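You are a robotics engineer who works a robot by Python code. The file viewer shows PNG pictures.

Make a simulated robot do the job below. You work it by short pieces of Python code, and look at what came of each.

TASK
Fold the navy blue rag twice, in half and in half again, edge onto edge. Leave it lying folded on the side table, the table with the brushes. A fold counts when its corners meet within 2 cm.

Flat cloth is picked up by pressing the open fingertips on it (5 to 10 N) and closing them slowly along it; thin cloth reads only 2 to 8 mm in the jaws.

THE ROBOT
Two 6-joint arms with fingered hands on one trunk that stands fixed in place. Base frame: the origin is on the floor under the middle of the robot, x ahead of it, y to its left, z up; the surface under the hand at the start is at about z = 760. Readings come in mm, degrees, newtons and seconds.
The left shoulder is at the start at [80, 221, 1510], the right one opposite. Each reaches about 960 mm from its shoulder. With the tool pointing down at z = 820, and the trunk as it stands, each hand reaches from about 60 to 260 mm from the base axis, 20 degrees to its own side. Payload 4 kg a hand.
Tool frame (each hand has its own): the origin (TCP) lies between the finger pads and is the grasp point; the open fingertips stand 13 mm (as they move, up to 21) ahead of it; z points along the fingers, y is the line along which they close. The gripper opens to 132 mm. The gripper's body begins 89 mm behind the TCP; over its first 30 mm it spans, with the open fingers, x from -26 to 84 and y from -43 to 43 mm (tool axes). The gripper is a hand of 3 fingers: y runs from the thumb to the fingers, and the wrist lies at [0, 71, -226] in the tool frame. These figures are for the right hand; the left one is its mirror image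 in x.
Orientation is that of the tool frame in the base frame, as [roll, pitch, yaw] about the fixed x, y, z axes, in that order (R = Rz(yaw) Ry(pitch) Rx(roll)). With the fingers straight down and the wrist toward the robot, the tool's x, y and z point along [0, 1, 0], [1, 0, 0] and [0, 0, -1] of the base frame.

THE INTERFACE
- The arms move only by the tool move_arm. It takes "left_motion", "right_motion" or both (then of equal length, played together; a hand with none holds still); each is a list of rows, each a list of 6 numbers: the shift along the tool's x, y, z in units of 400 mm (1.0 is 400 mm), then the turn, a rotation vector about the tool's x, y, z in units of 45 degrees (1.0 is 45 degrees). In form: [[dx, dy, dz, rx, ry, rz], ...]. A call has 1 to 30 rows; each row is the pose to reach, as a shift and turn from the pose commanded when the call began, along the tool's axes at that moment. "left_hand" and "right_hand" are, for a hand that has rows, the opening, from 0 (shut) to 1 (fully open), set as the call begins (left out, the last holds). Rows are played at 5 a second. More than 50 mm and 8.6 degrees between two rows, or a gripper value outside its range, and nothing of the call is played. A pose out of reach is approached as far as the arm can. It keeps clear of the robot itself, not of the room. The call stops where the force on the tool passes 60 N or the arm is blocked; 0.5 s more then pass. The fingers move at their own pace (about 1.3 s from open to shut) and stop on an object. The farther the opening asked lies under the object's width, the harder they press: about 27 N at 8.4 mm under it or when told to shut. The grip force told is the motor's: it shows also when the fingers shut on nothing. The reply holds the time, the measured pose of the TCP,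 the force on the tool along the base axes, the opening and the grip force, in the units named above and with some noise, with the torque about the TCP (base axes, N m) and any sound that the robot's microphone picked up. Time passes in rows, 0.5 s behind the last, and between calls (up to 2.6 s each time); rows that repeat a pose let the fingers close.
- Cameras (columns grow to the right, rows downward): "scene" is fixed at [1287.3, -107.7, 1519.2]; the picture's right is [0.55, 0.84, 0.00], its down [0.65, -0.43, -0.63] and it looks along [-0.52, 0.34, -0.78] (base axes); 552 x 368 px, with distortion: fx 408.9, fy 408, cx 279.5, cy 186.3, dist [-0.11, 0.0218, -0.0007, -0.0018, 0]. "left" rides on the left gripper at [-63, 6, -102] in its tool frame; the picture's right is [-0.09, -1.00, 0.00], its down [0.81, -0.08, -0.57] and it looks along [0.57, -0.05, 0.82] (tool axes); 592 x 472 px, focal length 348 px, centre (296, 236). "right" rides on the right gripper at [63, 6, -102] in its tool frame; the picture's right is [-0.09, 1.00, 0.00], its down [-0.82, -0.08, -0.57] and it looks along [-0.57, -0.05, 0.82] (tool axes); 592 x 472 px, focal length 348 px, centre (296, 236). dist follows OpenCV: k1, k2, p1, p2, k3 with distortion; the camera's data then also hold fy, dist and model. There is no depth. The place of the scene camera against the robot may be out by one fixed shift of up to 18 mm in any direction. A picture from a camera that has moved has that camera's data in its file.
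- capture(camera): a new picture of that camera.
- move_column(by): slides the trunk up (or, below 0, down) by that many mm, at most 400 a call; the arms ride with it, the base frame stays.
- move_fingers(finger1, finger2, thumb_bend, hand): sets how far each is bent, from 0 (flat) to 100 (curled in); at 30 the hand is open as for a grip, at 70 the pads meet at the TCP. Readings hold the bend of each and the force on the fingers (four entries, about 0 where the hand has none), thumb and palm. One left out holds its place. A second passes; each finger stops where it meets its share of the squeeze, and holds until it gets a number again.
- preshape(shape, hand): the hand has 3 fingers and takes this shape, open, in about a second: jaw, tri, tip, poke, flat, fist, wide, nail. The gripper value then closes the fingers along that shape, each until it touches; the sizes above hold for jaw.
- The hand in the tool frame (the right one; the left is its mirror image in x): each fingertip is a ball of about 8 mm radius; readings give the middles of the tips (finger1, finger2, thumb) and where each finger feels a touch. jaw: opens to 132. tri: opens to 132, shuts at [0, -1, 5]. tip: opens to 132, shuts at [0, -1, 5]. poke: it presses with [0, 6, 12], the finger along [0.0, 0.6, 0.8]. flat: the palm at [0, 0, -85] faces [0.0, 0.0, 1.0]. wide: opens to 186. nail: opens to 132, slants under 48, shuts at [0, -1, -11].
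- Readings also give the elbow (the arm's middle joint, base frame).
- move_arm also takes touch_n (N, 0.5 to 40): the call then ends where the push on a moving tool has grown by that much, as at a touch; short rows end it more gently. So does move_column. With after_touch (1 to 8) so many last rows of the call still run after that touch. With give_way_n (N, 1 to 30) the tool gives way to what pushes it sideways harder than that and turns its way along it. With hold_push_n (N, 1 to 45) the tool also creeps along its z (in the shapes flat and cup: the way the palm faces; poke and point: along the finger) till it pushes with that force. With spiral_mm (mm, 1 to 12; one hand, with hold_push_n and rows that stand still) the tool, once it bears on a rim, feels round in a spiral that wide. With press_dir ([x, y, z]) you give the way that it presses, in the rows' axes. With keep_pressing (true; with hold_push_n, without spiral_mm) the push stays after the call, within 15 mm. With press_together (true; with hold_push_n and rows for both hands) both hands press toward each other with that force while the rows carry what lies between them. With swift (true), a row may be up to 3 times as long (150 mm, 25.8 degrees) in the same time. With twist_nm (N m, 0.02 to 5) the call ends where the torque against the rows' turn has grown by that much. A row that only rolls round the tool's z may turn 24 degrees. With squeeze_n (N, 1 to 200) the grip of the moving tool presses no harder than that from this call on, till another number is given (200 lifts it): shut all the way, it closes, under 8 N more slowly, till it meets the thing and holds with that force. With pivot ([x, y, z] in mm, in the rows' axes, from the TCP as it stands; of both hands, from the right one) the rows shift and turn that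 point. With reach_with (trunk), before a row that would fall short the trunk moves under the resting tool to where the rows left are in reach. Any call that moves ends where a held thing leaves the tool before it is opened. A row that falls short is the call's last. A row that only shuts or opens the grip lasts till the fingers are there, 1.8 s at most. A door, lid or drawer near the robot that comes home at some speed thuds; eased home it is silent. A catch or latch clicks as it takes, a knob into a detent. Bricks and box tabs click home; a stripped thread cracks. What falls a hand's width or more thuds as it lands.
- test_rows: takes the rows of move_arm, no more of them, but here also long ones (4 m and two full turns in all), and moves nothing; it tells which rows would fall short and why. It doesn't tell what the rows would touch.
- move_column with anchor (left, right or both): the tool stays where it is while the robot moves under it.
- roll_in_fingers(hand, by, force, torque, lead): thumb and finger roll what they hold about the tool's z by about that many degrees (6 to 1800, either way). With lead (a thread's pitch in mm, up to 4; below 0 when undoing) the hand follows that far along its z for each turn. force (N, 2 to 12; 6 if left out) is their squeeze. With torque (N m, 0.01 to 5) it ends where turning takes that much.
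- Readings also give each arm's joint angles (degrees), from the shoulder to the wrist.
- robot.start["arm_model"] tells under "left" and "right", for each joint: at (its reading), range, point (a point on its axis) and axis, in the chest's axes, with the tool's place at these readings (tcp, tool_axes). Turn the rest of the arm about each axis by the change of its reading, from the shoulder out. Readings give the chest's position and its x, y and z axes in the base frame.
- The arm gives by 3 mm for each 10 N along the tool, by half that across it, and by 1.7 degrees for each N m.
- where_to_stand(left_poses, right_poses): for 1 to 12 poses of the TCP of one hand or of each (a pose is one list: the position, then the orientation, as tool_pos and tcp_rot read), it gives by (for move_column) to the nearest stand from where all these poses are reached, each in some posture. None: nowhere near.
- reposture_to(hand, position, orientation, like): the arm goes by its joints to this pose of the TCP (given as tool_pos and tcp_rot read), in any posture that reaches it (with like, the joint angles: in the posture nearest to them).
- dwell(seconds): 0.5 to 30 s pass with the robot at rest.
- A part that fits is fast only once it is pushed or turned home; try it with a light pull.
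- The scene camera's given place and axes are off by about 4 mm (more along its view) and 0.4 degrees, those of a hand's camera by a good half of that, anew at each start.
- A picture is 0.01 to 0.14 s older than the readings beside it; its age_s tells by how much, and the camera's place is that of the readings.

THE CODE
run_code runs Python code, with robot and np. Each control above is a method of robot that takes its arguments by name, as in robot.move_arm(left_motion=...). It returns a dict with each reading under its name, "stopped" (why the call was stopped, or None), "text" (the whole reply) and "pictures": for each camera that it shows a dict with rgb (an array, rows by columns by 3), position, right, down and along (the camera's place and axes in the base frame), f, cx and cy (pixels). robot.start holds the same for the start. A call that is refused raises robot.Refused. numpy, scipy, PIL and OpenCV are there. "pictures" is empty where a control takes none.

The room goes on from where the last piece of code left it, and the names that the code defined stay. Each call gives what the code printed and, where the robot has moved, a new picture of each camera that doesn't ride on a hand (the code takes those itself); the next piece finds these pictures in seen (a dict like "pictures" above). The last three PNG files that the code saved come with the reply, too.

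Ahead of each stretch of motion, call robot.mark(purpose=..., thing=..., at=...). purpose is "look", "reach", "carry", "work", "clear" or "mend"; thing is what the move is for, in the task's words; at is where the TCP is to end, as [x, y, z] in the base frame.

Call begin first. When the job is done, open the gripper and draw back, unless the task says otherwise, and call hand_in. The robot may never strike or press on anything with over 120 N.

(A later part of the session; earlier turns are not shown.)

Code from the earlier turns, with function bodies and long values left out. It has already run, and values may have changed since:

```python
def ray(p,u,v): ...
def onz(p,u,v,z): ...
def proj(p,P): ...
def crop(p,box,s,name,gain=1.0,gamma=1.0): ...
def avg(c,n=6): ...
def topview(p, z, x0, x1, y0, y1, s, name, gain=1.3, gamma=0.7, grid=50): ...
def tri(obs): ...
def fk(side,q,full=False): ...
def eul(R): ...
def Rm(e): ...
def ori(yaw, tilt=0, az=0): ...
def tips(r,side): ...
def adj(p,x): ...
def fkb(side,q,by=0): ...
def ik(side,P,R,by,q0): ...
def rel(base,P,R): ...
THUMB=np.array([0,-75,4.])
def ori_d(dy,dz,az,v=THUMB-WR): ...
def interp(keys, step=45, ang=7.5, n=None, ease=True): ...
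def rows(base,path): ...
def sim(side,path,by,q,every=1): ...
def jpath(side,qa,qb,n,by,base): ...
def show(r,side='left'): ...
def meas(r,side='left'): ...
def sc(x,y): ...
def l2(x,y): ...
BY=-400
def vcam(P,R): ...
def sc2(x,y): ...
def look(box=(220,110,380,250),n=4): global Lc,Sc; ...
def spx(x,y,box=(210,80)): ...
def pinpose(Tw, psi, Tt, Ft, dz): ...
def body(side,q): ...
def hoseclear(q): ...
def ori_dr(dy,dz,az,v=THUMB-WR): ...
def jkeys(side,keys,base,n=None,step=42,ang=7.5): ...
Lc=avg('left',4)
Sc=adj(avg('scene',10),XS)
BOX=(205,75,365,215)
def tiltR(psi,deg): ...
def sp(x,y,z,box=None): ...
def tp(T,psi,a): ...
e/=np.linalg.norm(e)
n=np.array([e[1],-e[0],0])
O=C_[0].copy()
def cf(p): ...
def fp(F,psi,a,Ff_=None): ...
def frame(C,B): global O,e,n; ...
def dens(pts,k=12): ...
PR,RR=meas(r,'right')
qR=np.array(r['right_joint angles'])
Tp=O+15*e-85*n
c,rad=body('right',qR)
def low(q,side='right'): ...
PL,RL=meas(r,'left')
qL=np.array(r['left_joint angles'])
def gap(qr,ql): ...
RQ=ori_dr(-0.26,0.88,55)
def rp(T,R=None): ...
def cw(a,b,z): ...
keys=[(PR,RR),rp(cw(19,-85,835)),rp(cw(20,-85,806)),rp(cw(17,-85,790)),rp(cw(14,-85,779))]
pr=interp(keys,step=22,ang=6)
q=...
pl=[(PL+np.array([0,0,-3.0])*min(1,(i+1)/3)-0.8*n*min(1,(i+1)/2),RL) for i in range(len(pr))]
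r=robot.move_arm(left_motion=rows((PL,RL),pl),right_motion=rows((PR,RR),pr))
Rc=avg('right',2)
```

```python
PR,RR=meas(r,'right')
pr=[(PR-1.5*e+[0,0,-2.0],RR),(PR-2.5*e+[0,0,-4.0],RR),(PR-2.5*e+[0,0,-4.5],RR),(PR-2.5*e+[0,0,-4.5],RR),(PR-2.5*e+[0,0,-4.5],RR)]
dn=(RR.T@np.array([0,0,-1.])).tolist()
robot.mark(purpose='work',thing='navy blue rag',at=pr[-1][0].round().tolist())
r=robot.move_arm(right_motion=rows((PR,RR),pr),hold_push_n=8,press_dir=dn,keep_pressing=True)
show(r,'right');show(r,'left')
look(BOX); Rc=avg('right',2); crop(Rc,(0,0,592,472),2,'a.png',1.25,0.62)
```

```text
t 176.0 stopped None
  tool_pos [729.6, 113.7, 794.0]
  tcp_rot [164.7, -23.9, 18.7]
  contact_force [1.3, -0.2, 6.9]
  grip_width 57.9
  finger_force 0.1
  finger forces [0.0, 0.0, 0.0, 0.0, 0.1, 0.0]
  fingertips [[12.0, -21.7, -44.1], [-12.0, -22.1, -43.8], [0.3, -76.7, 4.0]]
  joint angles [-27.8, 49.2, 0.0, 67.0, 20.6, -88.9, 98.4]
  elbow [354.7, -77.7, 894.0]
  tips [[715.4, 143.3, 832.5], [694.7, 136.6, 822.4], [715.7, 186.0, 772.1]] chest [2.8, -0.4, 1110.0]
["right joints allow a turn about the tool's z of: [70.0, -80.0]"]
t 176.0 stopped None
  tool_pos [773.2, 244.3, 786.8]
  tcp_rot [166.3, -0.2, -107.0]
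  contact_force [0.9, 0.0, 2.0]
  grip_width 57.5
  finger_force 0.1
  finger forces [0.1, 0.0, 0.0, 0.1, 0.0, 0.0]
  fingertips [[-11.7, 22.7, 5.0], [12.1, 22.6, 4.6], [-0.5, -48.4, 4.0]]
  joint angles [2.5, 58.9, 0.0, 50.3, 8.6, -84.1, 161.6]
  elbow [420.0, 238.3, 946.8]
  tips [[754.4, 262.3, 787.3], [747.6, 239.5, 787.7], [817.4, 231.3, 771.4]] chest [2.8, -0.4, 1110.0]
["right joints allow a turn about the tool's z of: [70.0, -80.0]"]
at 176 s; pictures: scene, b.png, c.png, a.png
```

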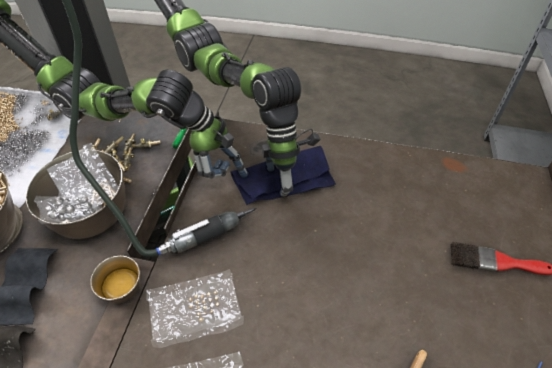

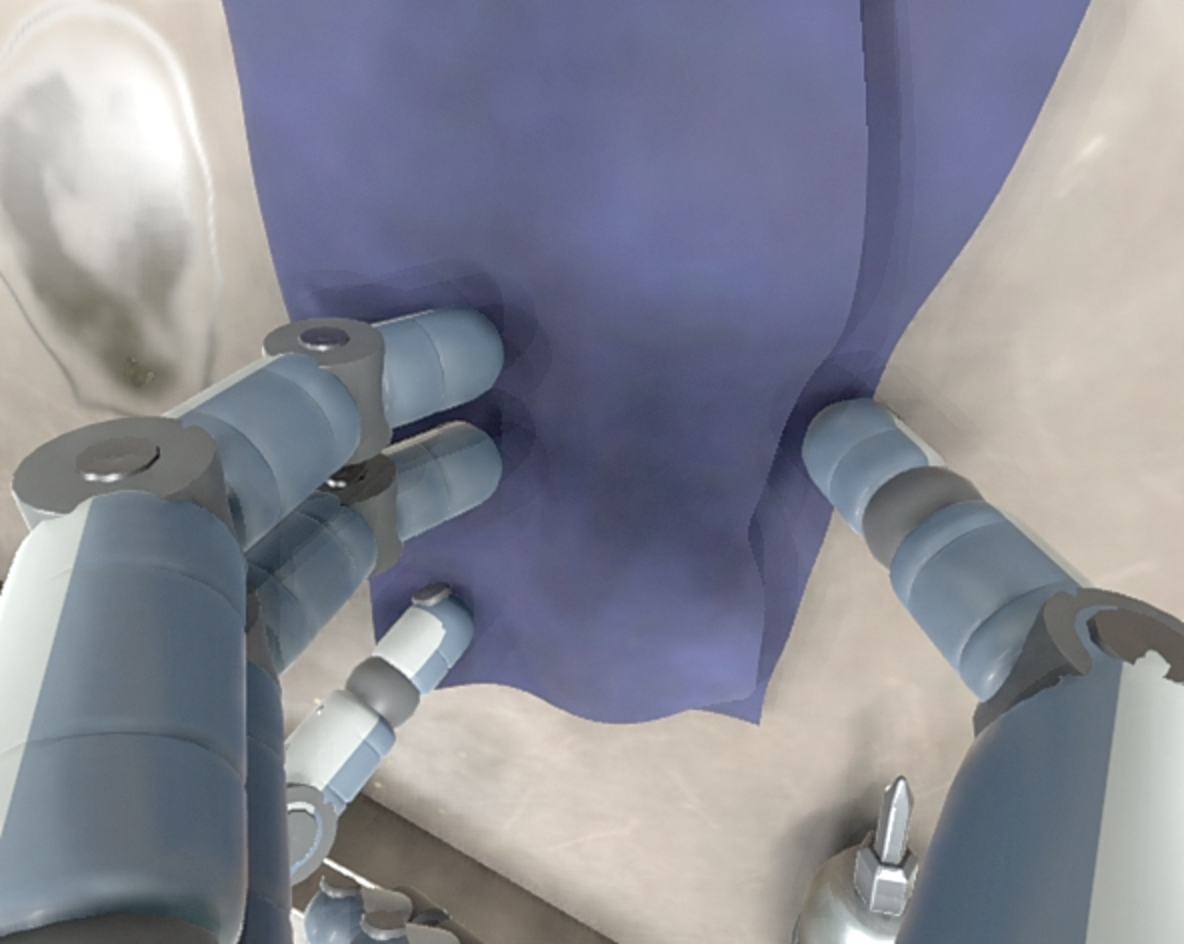

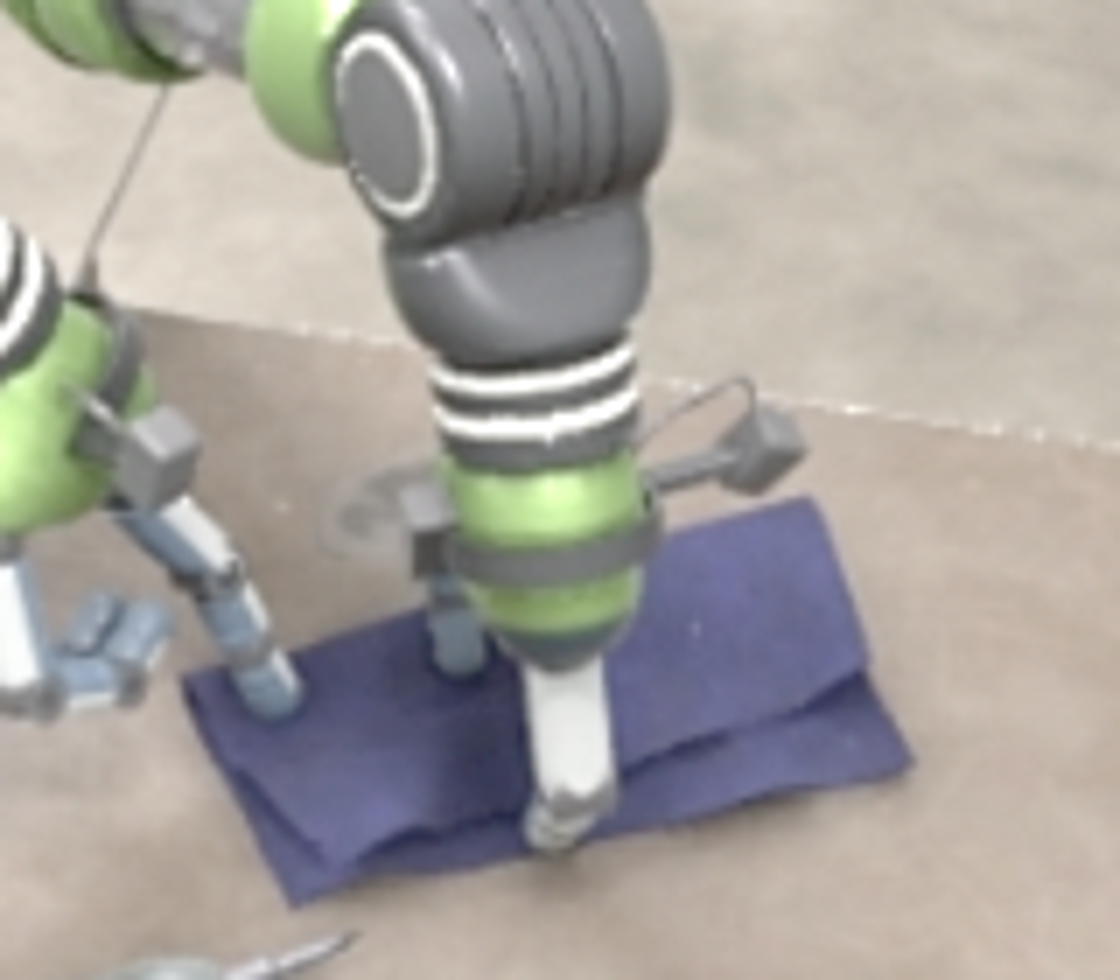

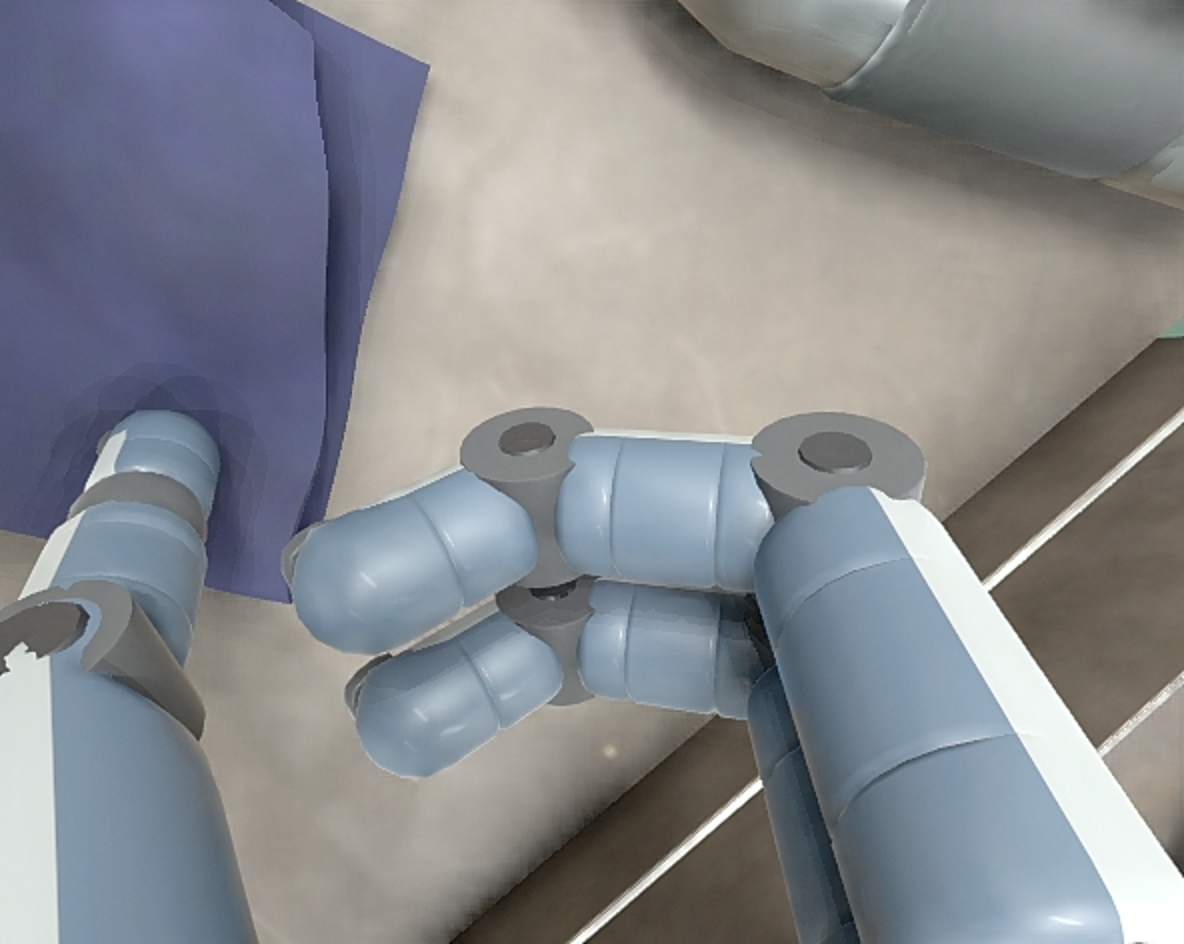

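```python
P0,R0=meas(r,'left'); qL=np.array(r['left_joint angles'])
path=[(P0+[0,0,8],R0),(P0+[0,0,19]+3*e,R0)]
Tt=np.array([0,-51,4.0])
PT,RT=tp(cw(180,0,787),163,9.6)
robot.mark(purpose='reach',thing='navy blue rag',at=PT.round().tolist())
r=robot.move_arm(left_motion=rows((P0,R0),path))
P0,R0=meas(r,'left')
path=interp([(P0,R0),tp(cw(135,0,793),163,11),(PT,RT)],step=30,ang=4,ease=False)
sim('left',path,BY,qL,3)
r=robot.move_arm(left_motion=rows((P0,R0),path),left_hand=0.645)
show(r,'left'); print(r['right_contact_force'],r['left_bend'])
look(BOX)
```

```text
0 [779. 269. 804.] [  5.  61.   0.  48.  10. -83. 160.] err 0.0 elbow [425. 248. 964.] wrist [ 760.  275. 1039.]
3 [799. 334. 799.] [ 10.  66.   0.  37.  14. -76. 153.] err 0.0 elbow [432. 284. 993.] wrist [ 768.  344. 1034.]
t 178.6 stopped None
  tool_pos [799.8, 333.8, 799.4]
  tcp_rot [170.2, -0.2, -107.1]
  contact_force [0.5, -0.9, -0.4]
  grip_width 85.0
  finger_force 0.1
  finger forces [0.1, 0.0, 0.0, 0.0, 0.1, 0.0]
  fingertips [[-12.3, 49.8, 4.8], [12.7, 50.0, 5.6], [0.3, -51.6, 3.7]]
  joint angles [10.0, 65.1, 0.0, 39.4, 13.7, -77.4, 153.2]
  elbow [430.6, 283.9, 987.4]
  tips [[755.7, 360.2, 803.1], [748.1, 336.4, 802.4], [847.7, 318.7, 787.0]] chest [3.2, 0.0, 1109.9]
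["left joints allow a turn about the tool's z of: [20.0, -10.0]"]
[1.8, 0.6, 7.5] [44.0, 45.0, 44.0]
at 179 s; pictures: scene, b.png, c.png
```

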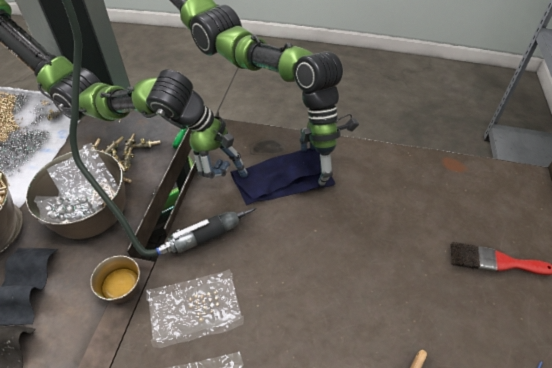

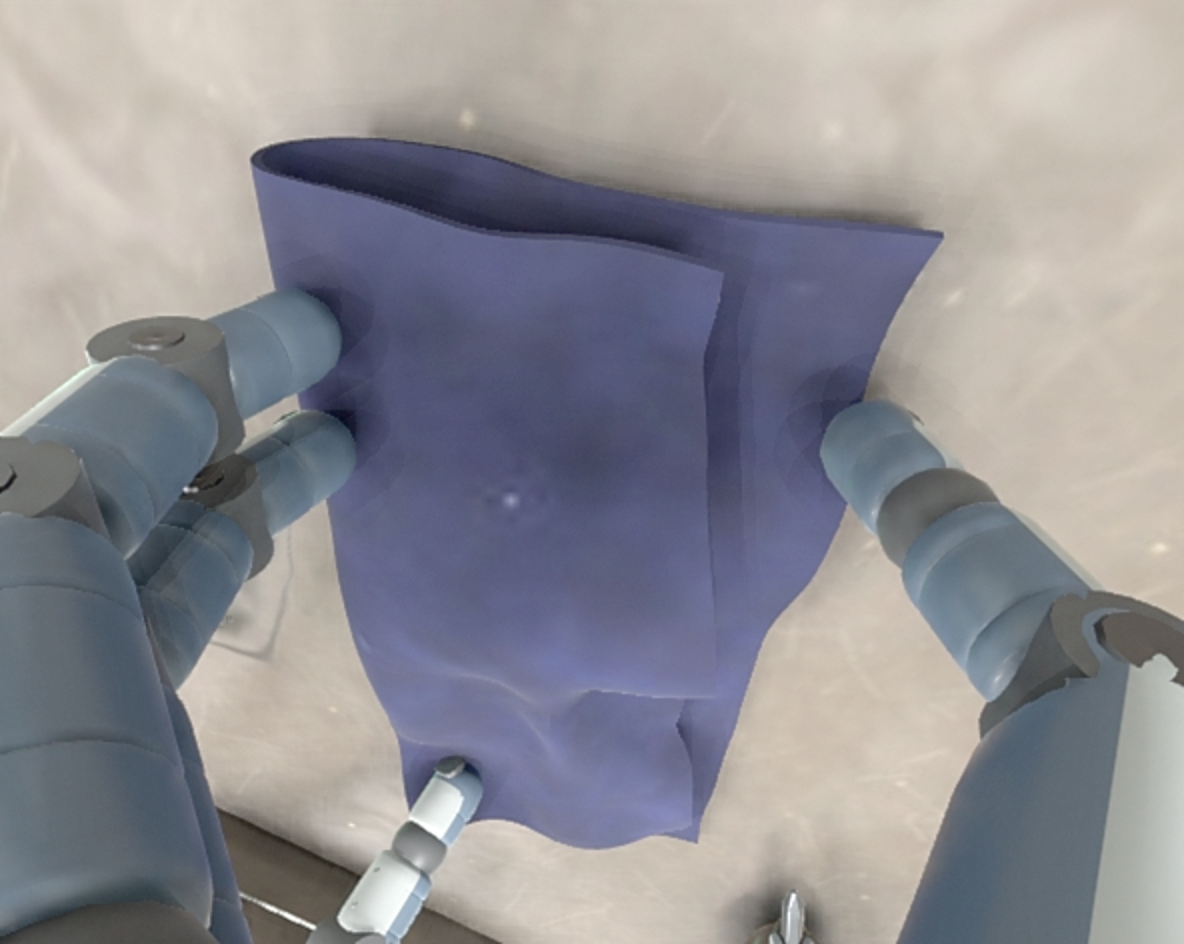

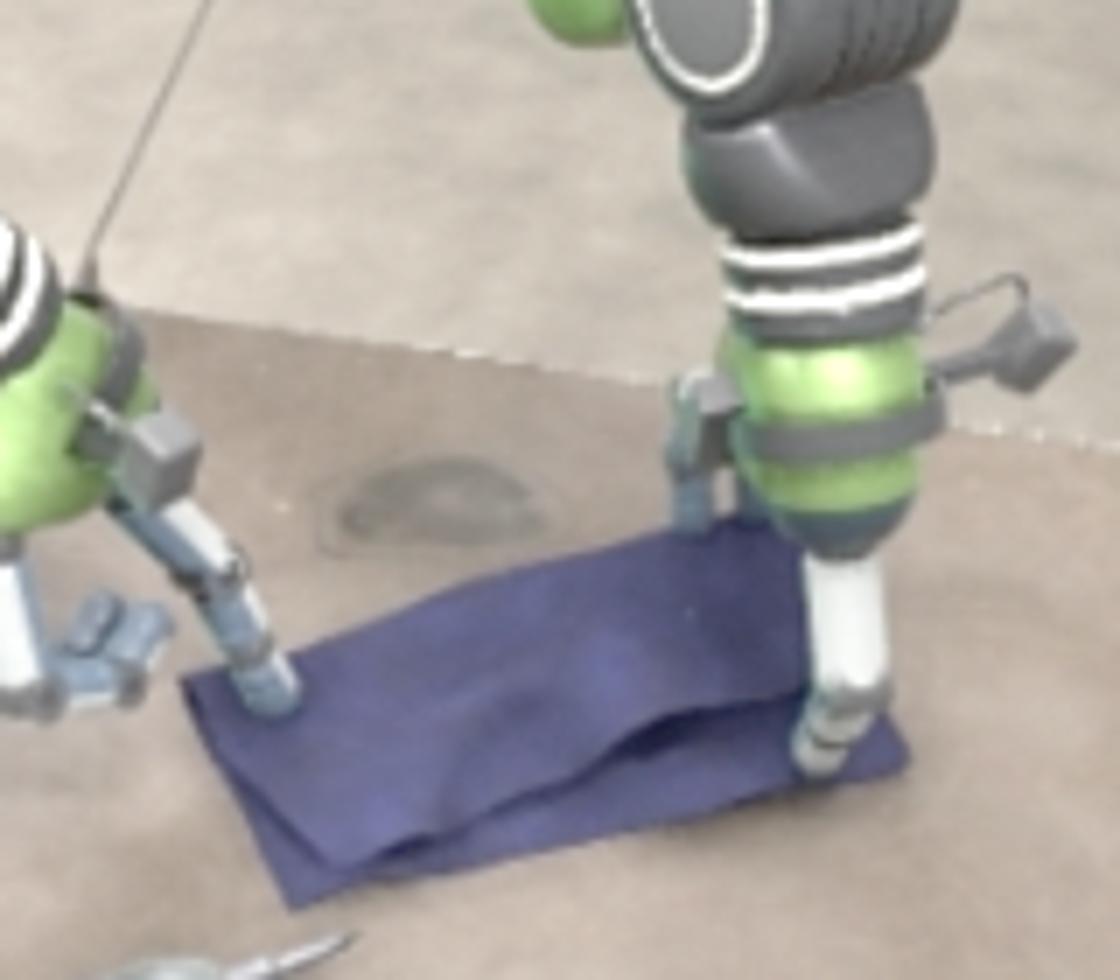

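```python
def lp(x,y,z): return cf(onz(Lc,*l2(x,y),z))
print('B',tri([(Sc,*spx(914,762,BOX[:2])),(Lc,*l2(942,235))]),lp(942,235,765))
print('A',[lp(722,272,z) for z in (770,778,786)])
print('nose',[lp(252,160,z) for z in (775,782,790)],[lp(300,400,z) for z in (775,782,790)])
print('bot edge',[lp(*uv,763) for uv in [(895,315),(865,400),(843,520),(810,580),(768,630),(735,730),(697,842)]])
print('top edge',[lp(*uv,z) for uv,z in [((705,370),778),((712,550),780),((716,695),790),((690,825),768)]])
print('tips',[cf(t).tolist() for t in tips(r,'left')])
```

```text
B (array([860.5, 351.2, 770.6]), [0.7, 0.7]) [212.2   6.3 765. ]
A [array([201.7, -30.9, 770. ]), array([204.3, -31.2, 778. ]), array([206.9, -31.5, 786. ])]
nose [array([ 211.5, -119. ,  775. ]), array([ 213.3, -114.4,  782. ]), array([ 215.4, -109.1,  790. ])] [array([ 161.3, -118. ,  775. ]), array([ 165.9, -113.4,  782. ]), array([ 171.2, -108.2,  790. ])]
bot edge [array([195.9,   3.8, 763. ]), array([177. ,   3.8, 763. ]), array([145.5,   8.4, 763. ]), array([125.4,   6. , 763. ]), array([1.053e+02, 1.000e-01, 7.630e+02]), array([6.05e+01, 3.00e-01, 7.63e+02]), array([-7.00e+00,  3.00e-01,  7.63e+02])]
top edge [array([185.3, -30.8, 778. ]), array([143.6, -21.6, 780. ]), array([108.1, -13.8, 790. ]), array([ 11.8,  -5.1, 768. ])]
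tips [[192.7, -98.1, 803.1], [167.7, -98.7, 802.4], [179.3, 1.9, 787.0]]
at 179 s; pictures: none, as the robot has not moved
```

```python
P0,R0=meas(r,'left'); Tt=np.array(r['left_fingertips'][2])
path=interp([(P0,R0),tp(cw(180,-1,781),163,11.5),tp(cw(180,-1,772.5),163,11.5)],step=7,ang=4,ease=False)
robot.mark(purpose='work',thing='navy blue rag',at=path[-1][0].round().tolist())
r=robot.move_arm(left_motion=rows((P0,R0),path))
r=robot.move_arm(left_motion=[[0,0,0.5/400,0,0,0]]*3,hold_push_n=5)
show(r,'left')
r=robot.move_fingers(finger1=63,finger2=63,thumb_bend=44,hand='left')
show(r,'left'); print(r['right_contact_force'],r['left_bend'])
look(BOX); Rc=avg('right',2); crop(Rc,(0,0,592,472),2,'a.png',1.25,0.62)
```

```text
t 180.2 stopped None
  tool_pos [797.0, 335.1, 785.1]
  tcp_rot [169.0, 0.3, -107.1]
  contact_force [-0.3, 0.7, 4.3]
  grip_width 84.3
  finger_force 0.1
  finger forces [0.1, 0.0, 0.0, 0.1, 0.1, 0.0]
  fingertips [[-12.3, 49.8, 4.8], [12.7, 50.0, 5.6], [0.0, -50.5, 4.2]]
  joint angles [9.9, 65.4, 0.0, 36.5, 12.9, -75.7, 152.8]
  elbow [430.1, 281.2, 988.8]
  tips [[753.0, 361.5, 790.0], [745.3, 337.7, 789.1], [843.6, 320.8, 771.3]] chest [2.7, -0.1, 1110.0]
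["left joints allow a turn about the tool's z of: [20.0, -10.0]"]
t 181.2 stopped None
  tool_pos [797.1, 335.1, 785.0]
  tcp_rot [169.1, 0.3, -107.1]
  contact_force [-1.3, 0.5, 4.5]
  grip_width 57.1
  finger_force 0.0
  finger forces [0.0, 0.0, 0.0, 0.0, 0.1, 0.0]
  fingertips [[-12.0, 20.0, 6.8], [12.1, 20.6, 5.4], [0.0, -50.5, 4.2]]
  joint angles [9.9, 65.3, 0.0, 36.6, 13.0, -75.7, 152.7]
  elbow [432.3, 282.6, 990.5]
  tips [[780.6, 352.7, 782.2], [773.2, 329.8, 783.5], [843.8, 320.8, 771.3]] chest [2.6, -0.1, 1110.0]
[1.2, -0.4, 6.6] [63.0, 63.0, 45.0]
at 181 s; pictures: scene, b.png, c.png, a.png
```

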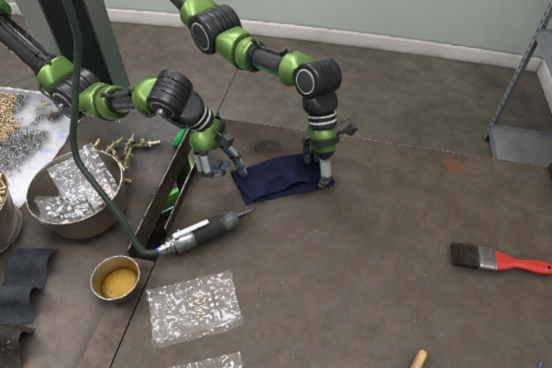

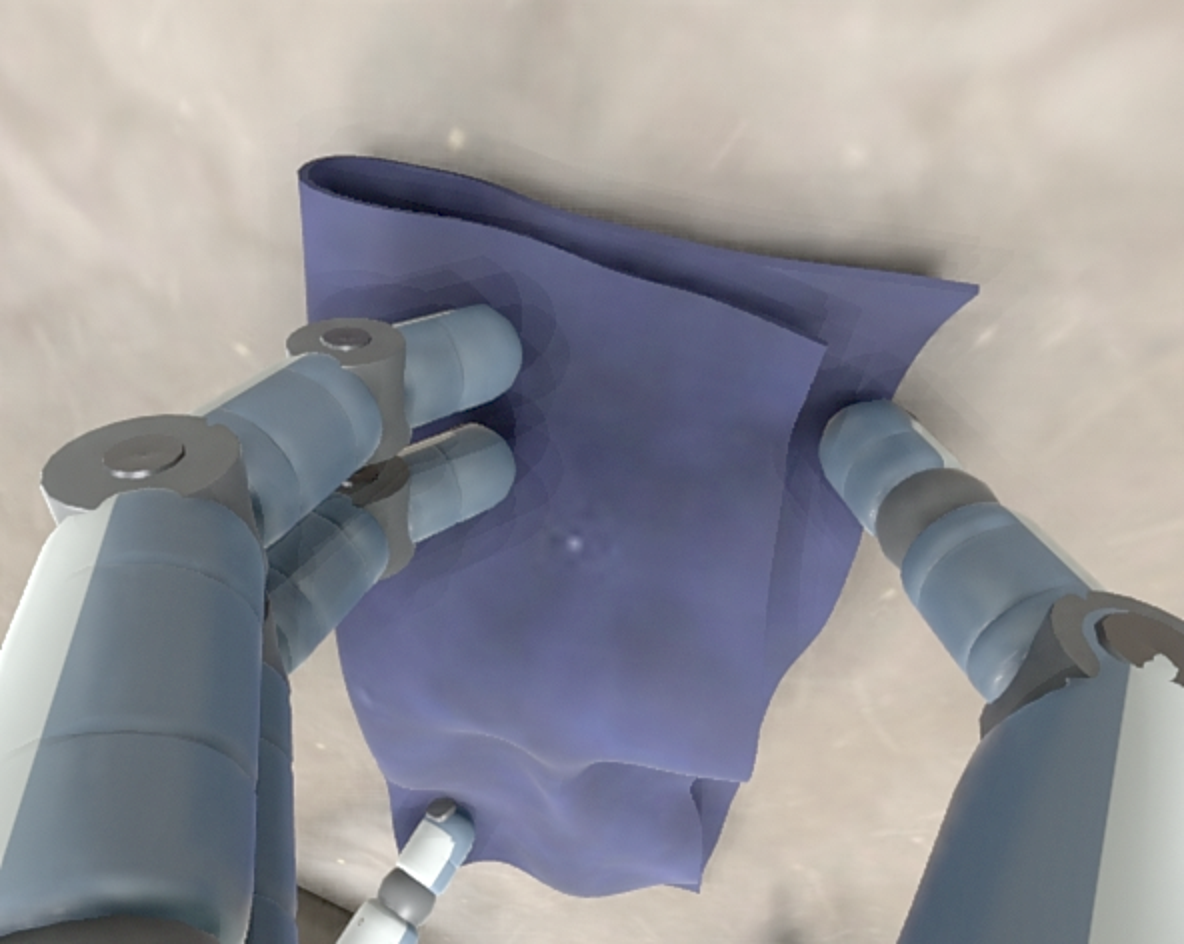

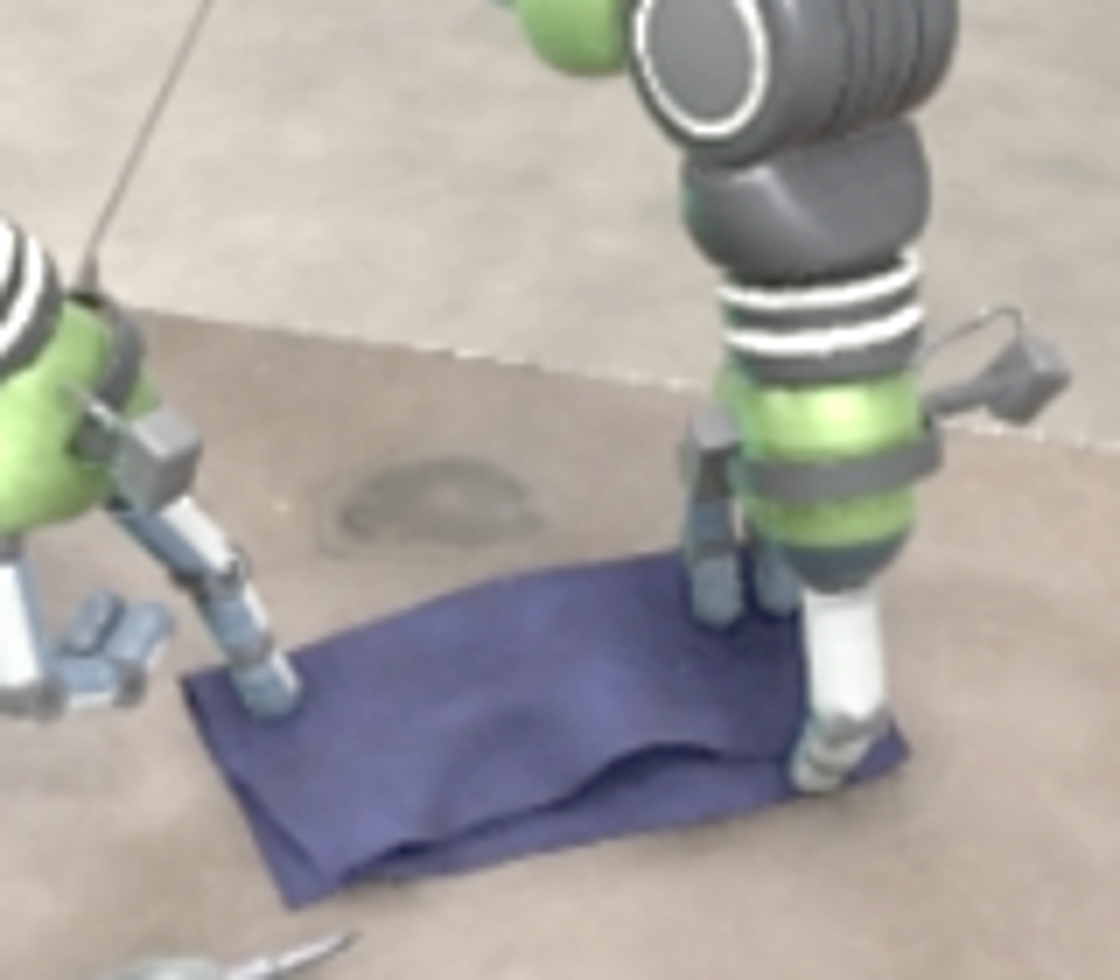

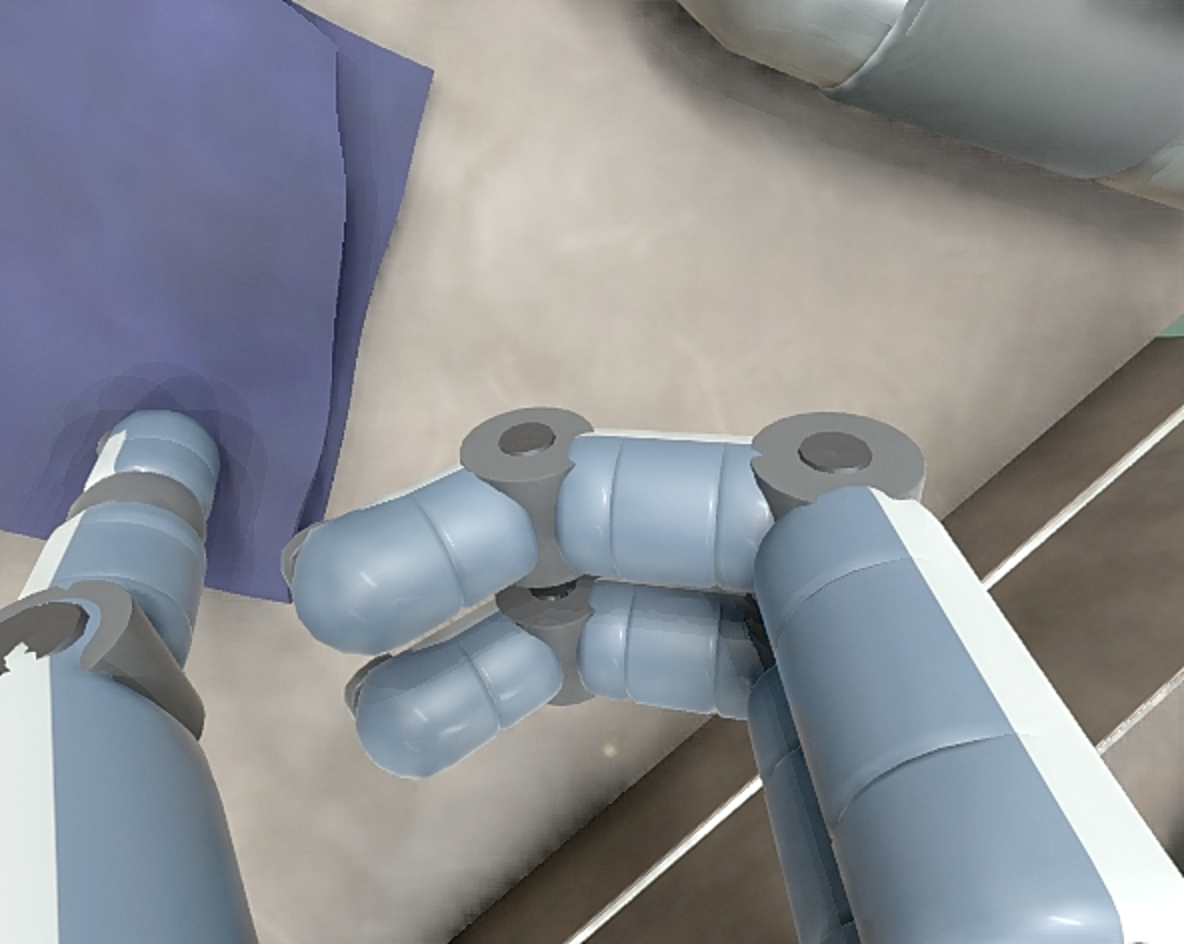

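```python
print('B',cf(tri([(Sc,*spx(912,757,BOX[:2])),(Lc,*l2(979,288))])[0]),lp(979,288,770))
print('A',[lp(826,345,z) for z in (768,774,780)])
print('nose',[lp(299,175,z) for z in (770,776,782)],[lp(336,630,z) for z in (775,782,790)])
print('bot edge',[lp(*uv,763) for uv in [(920,355),(895,398),(860,540),(825,625),(775,690),(738,785),(699,892)]])
print('top edge',[lp(*uv,z) for uv,z in [((792,440),770),((770,600),775),((750,778),790),((700,880),768)]])
print('tips',[cf(t).tolist() for t in tips(r,'left')])
print('D',cf(tri([(Sc,*spx(325,875,BOX[:2])),(Rc,*l2(337,45))])[0]),'C',cf(tri([(Sc,*spx(293,909,BOX[:2])),(Rc,*l2(434,71))])[0]))
topview(Sc,765,620,880,110,430,3.5,'d.png',1.4,0.62)
```

```text
B [212.3   5.3 774.7] [210.    6.5 770. ]
A [array([195.9, -13.3, 768. ]), array([198.3, -14.5, 774. ]), array([200.7, -15.6, 780. ])]
nose [array([ 212.3, -108.2,  770. ]), array([ 213.9, -104.5,  776. ]), array([ 215.5, -100.9,  782. ])] [array([ 101.5, -113.2,  775. ]), array([ 110.4, -108.4,  782. ]), array([ 120.5, -103. ,  790. ])]
bot edge [array([194.8,   4. , 763. ]), array([185.8,   2.6, 763. ]), array([151.9,   6.4, 763. ]), array([125.6,   6.2, 763. ]), array([9.98e+01, 5.00e-01, 7.63e+02]), array([ 56.1,   0. , 763. ]), array([-1.00e+01,  1.00e-01,  7.63e+02])]
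top edge [array([177.1, -14.6, 770. ]), array([141. , -10.5, 775. ]), array([100.4,  -5.9, 790. ]), array([  8. ,  -2.3, 768. ])]
tips [[192.6, -72.1, 782.2], [168.5, -72.6, 783.5], [180.2, -2.5, 771.3]]
D [ 13.9  -6.  768.8] C [-3.000e-01  2.000e-01  7.623e+02]
at 181 s; pictures: d.png
```

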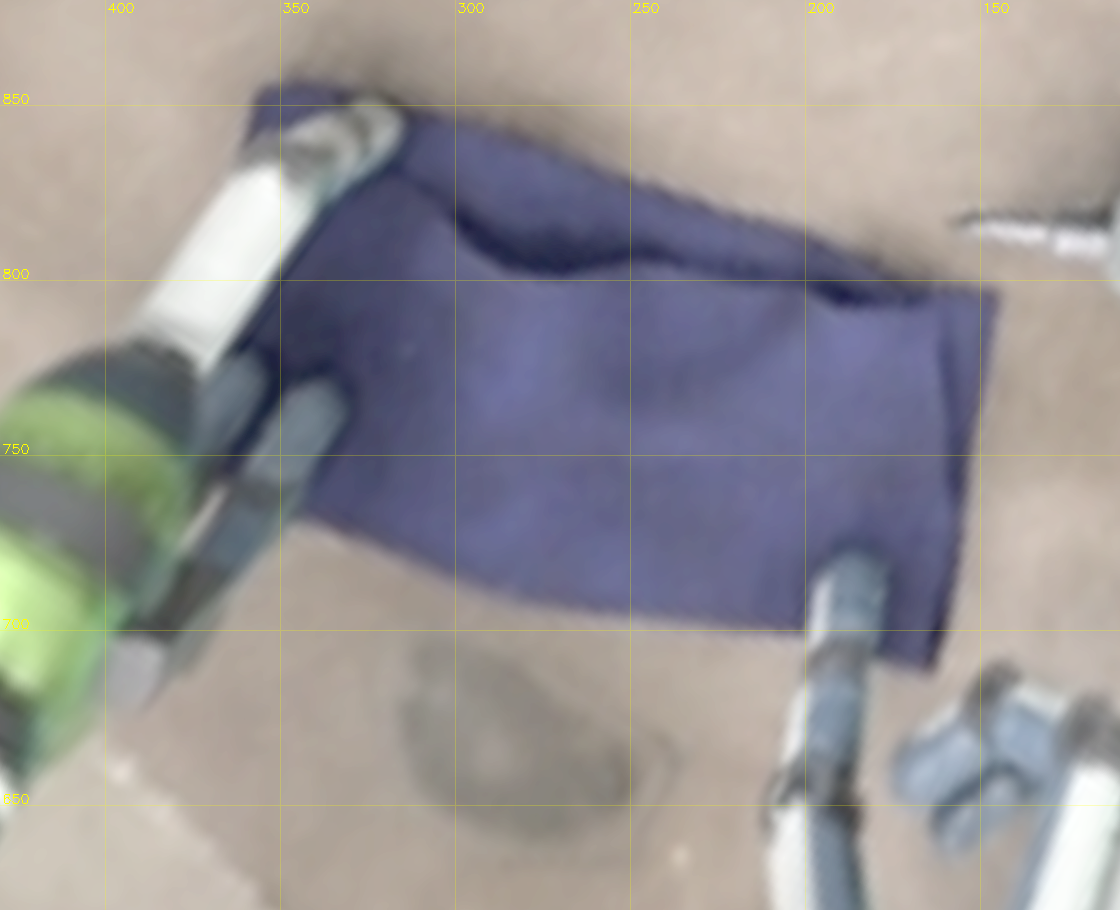

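```python
P0,R0=meas(r,'left'); qL=np.array(r['left_joint angles'])
Tt=np.array([0,-56.5,4.0])
PT,RT=tp(cw(207,1,779),178,6.5)
robot.mark(purpose='work',thing='navy blue rag',at=PT.round().tolist())
r=robot.move_arm(left_motion=rows((P0,R0),[(P0+[0,0,8],R0),(P0+[0,0,19]+2*e,R0)]))
P0,R0=meas(r,'left')
path=interp([(P0,R0),tp(cw(203,2,791),174,8),(PT,RT)],step=12,ang=5,ease=False)
sim('left',path,BY,qL,3)
r=robot.move_arm(left_motion=rows((P0,R0),path),left_hand=0.72)
show(r,'left'); print(r['right_contact_force'],r['left_bend'],[cf(t).tolist() for t in tips(r,'left')])
look(BOX)
```

```text
0 [799. 342. 802.] [ 10.  67.   0.  36.  12. -75. 156.] err 0.0 elbow [433. 286. 997.] wrist [ 769.  347. 1037.]
3 [799. 347. 789.] [ 11.  62.   0.  44.   7. -73. 167.] err 0.0 elbow [421. 286. 965.] wrist [ 755.  349. 1022.]
t 183.6 stopped None
  tool_pos [797.2, 347.4, 789.5]
  tcp_rot [173.6, -0.1, -91.9]
  contact_force [-0.4, 0.5, -0.4]
  grip_width 95.1
  finger_force 0.0
  finger forces [0.0, 0.0, 0.0, 0.0, 0.0, 0.0]
  fingertips [[-11.9, 54.9, 4.3], [12.0, 56.3, 4.9], [0.0, -55.8, 3.8]]
  joint angles [10.8, 60.3, 0.0, 47.2, 7.4, -74.6, 167.4]
  elbow [418.4, 286.9, 957.3]
  tips [[742.6, 361.1, 791.3], [740.3, 337.3, 790.9], [852.2, 345.6, 779.5]] chest [3.2, 0.1, 1110.0]
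["left joints allow a turn about the tool's z of: [40.0, 0.0]"]
[0.7, -0.5, 6.3] [41.0, 41.0, 41.0] [[189.7, -111.0, 791.3], [166.3, -106.3, 790.9], [206.3, -1.5, 779.5]]
at 184 s; pictures: scene, b.png, c.png
```

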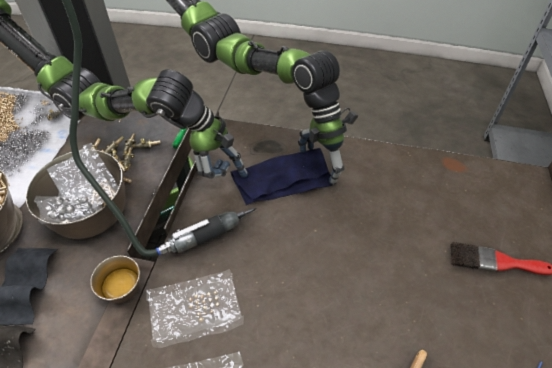

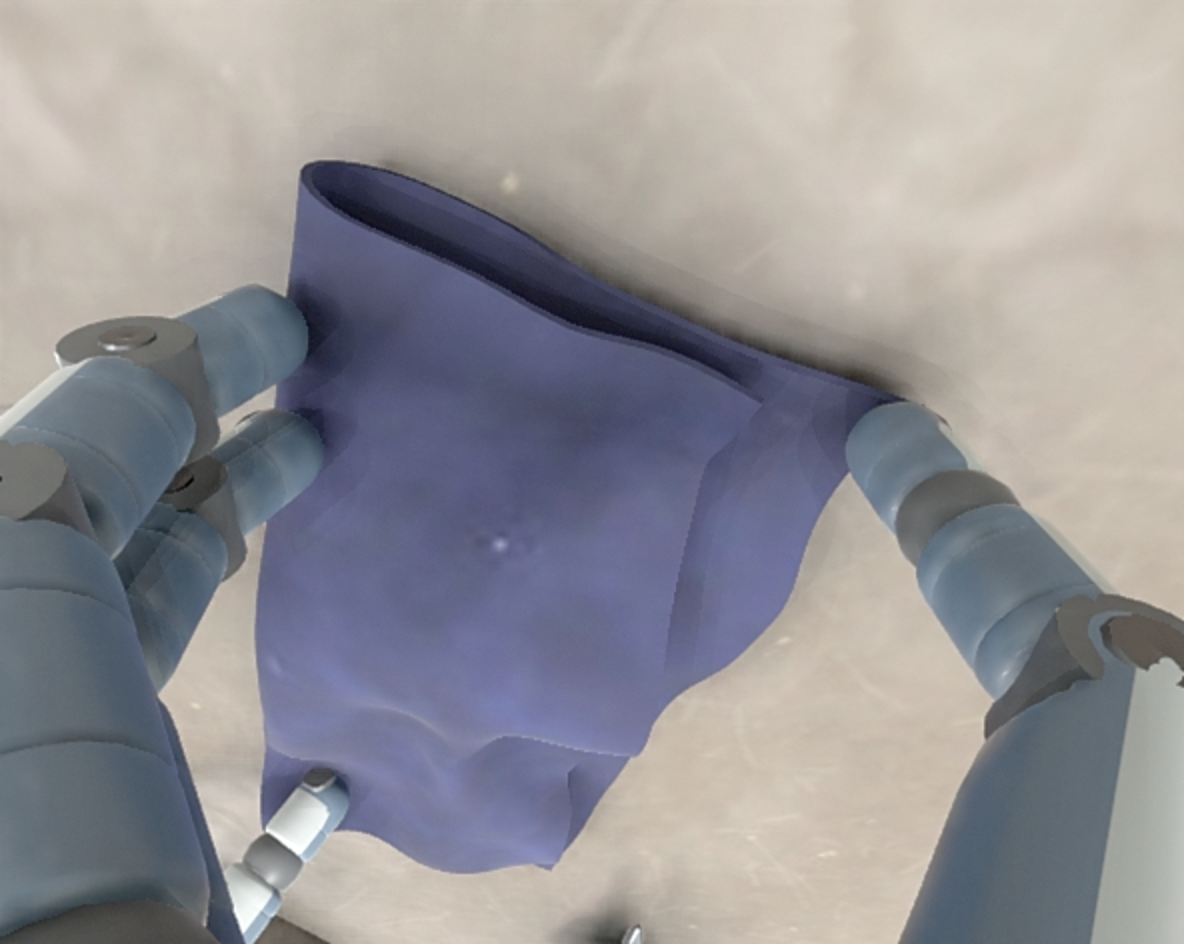

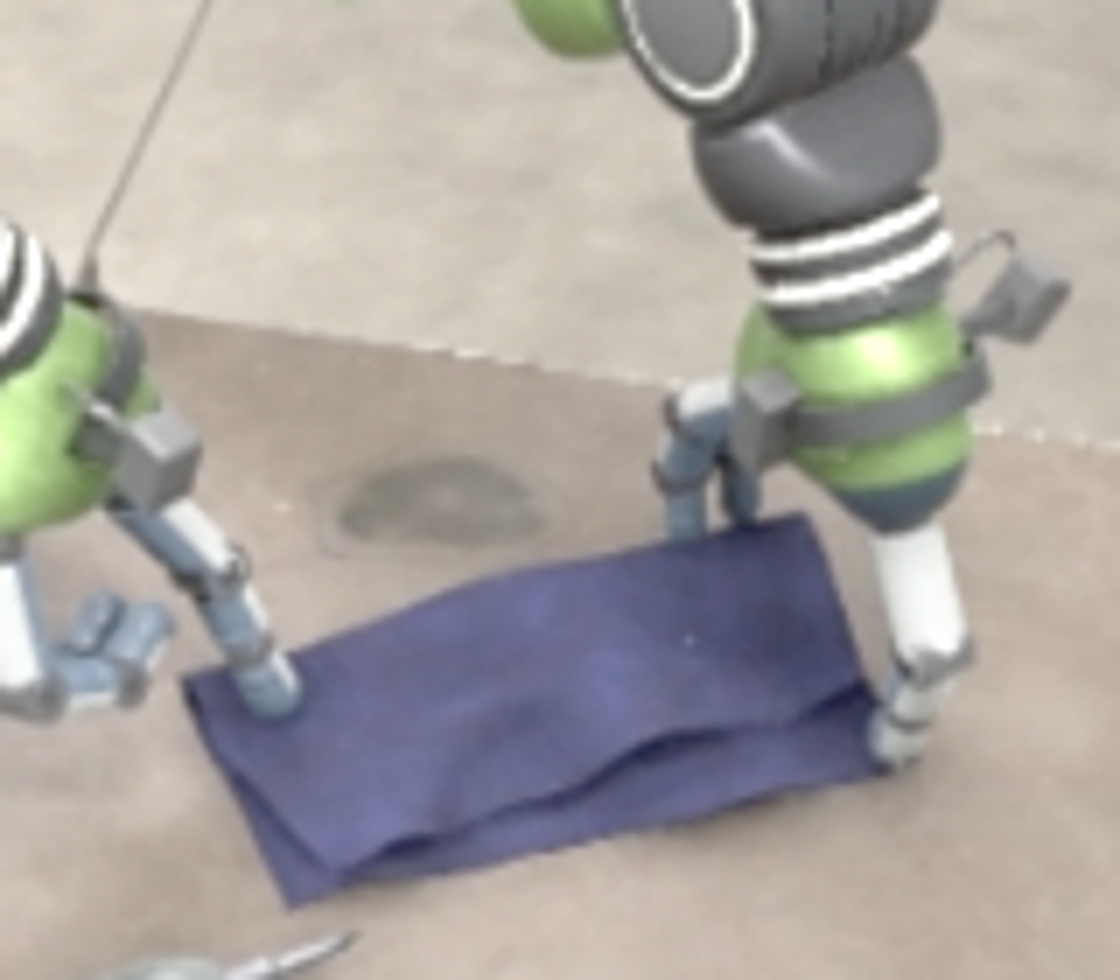

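```python
A_=tri([(Sc,*spx(866,682,BOX[:2])),(Lc,*l2(762,404))]); print('A',cf(A_[0]),A_[1])
N_=tri([(Sc,*spx(803,514,BOX[:2])),(Lc,*l2(303,180))]); print('N',cf(N_[0]),N_[1])
print('nose',[lp(301,175,z) for z in (770,776,782)],[lp(277,400,z) for z in (775,782,790)],[lp(256,620,z) for z in (775,782,790)])
print('side bot',[lp(*uv,763) for uv in [(900,400),(820,370),(740,345),(620,290),(520,232),(430,182),(360,163)]])
print('bot edge',[lp(*uv,763) for uv in [(850,470),(815,520),(790,595),(730,660)]])
```

```text
A [207.2 -26.9 779.7] [1.4, 1.4]
N [ 214.6 -109.9  779.7] [2.0, 2.0]
nose [array([ 210.2, -116.2,  770. ]), array([ 212.5, -113.7,  776. ]), array([ 214.8, -111.2,  782. ])] [array([ 166.4, -114.2,  775. ]), array([ 171.8, -111.2,  782. ]), array([ 178. , -107.9,  790. ])] [array([  96.4, -113.7,  775. ]), array([ 106.1, -110.7,  782. ]), array([ 117.1, -107.4,  790. ])]
side bot [array([210. ,   2.2, 763. ]), array([209.6, -15.3, 763. ]), array([208.3, -32. , 763. ]), array([209.7, -57.6, 763. ]), array([212.9, -78.7, 763. ]), array([215.2, -96.4, 763. ]), array([ 213.7, -109.1,  763. ])]
bot edge [array([191.6,   2.3, 763. ]), array([176.7,   2.6, 763. ]), array([153.9,   9. , 763. ]), array([126.1,   6.7, 763. ])]
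at 184 s; pictures: none, as the robot has not moved
```

```python
P0,R0=meas(r,'left')
Tt=np.array([0,-62,4.0])
path=[tp(cw(207,1,777),178,6.2),tp(cw(207,0.5,773.5),178,6.2),tp(cw(207,0.5,772),178,6.2)]
robot.mark(purpose='work',thing='navy blue rag',at=path[-1][0].round().tolist())
r=robot.move_arm(left_motion=rows((P0,R0),path),left_hand=0.81)
r=robot.move_arm(left_motion=[[0,0,0.5/400,0,0,0]]*3,hold_push_n=5)
print(r['left_bend'],[cf(t).tolist() for t in tips(r,'left')],r['left_contact_force'])
tb=r['left_bend'][2]
r=robot.move_fingers(finger1=56,finger2=54,thumb_bend=tb,hand='left')
print(r['left_bend'],[cf(t).tolist() for t in tips(r,'left')],r['left_contact_force'],r['right_contact_force'])
look(BOX); Rc=avg('right',2); crop(Rc,(0,0,592,472),2,'a.png',1.25,0.62)
```

```text
[38.0, 38.0, 38.0] [[189.3, -121.3, 780.8], [165.6, -115.1, 780.7], [209.5, 1.4, 768.7]] [0.0, 0.6, 4.2]
[55.0, 53.0, 38.0] [[195.3, -93.5, 777.9], [172.5, -89.9, 776.7], [208.1, -0.4, 768.4]] [0.6, 0.1, 2.9] [0.3, -0.1, 7.1]
at 187 s; pictures: scene, b.png, c.png, a.png
```

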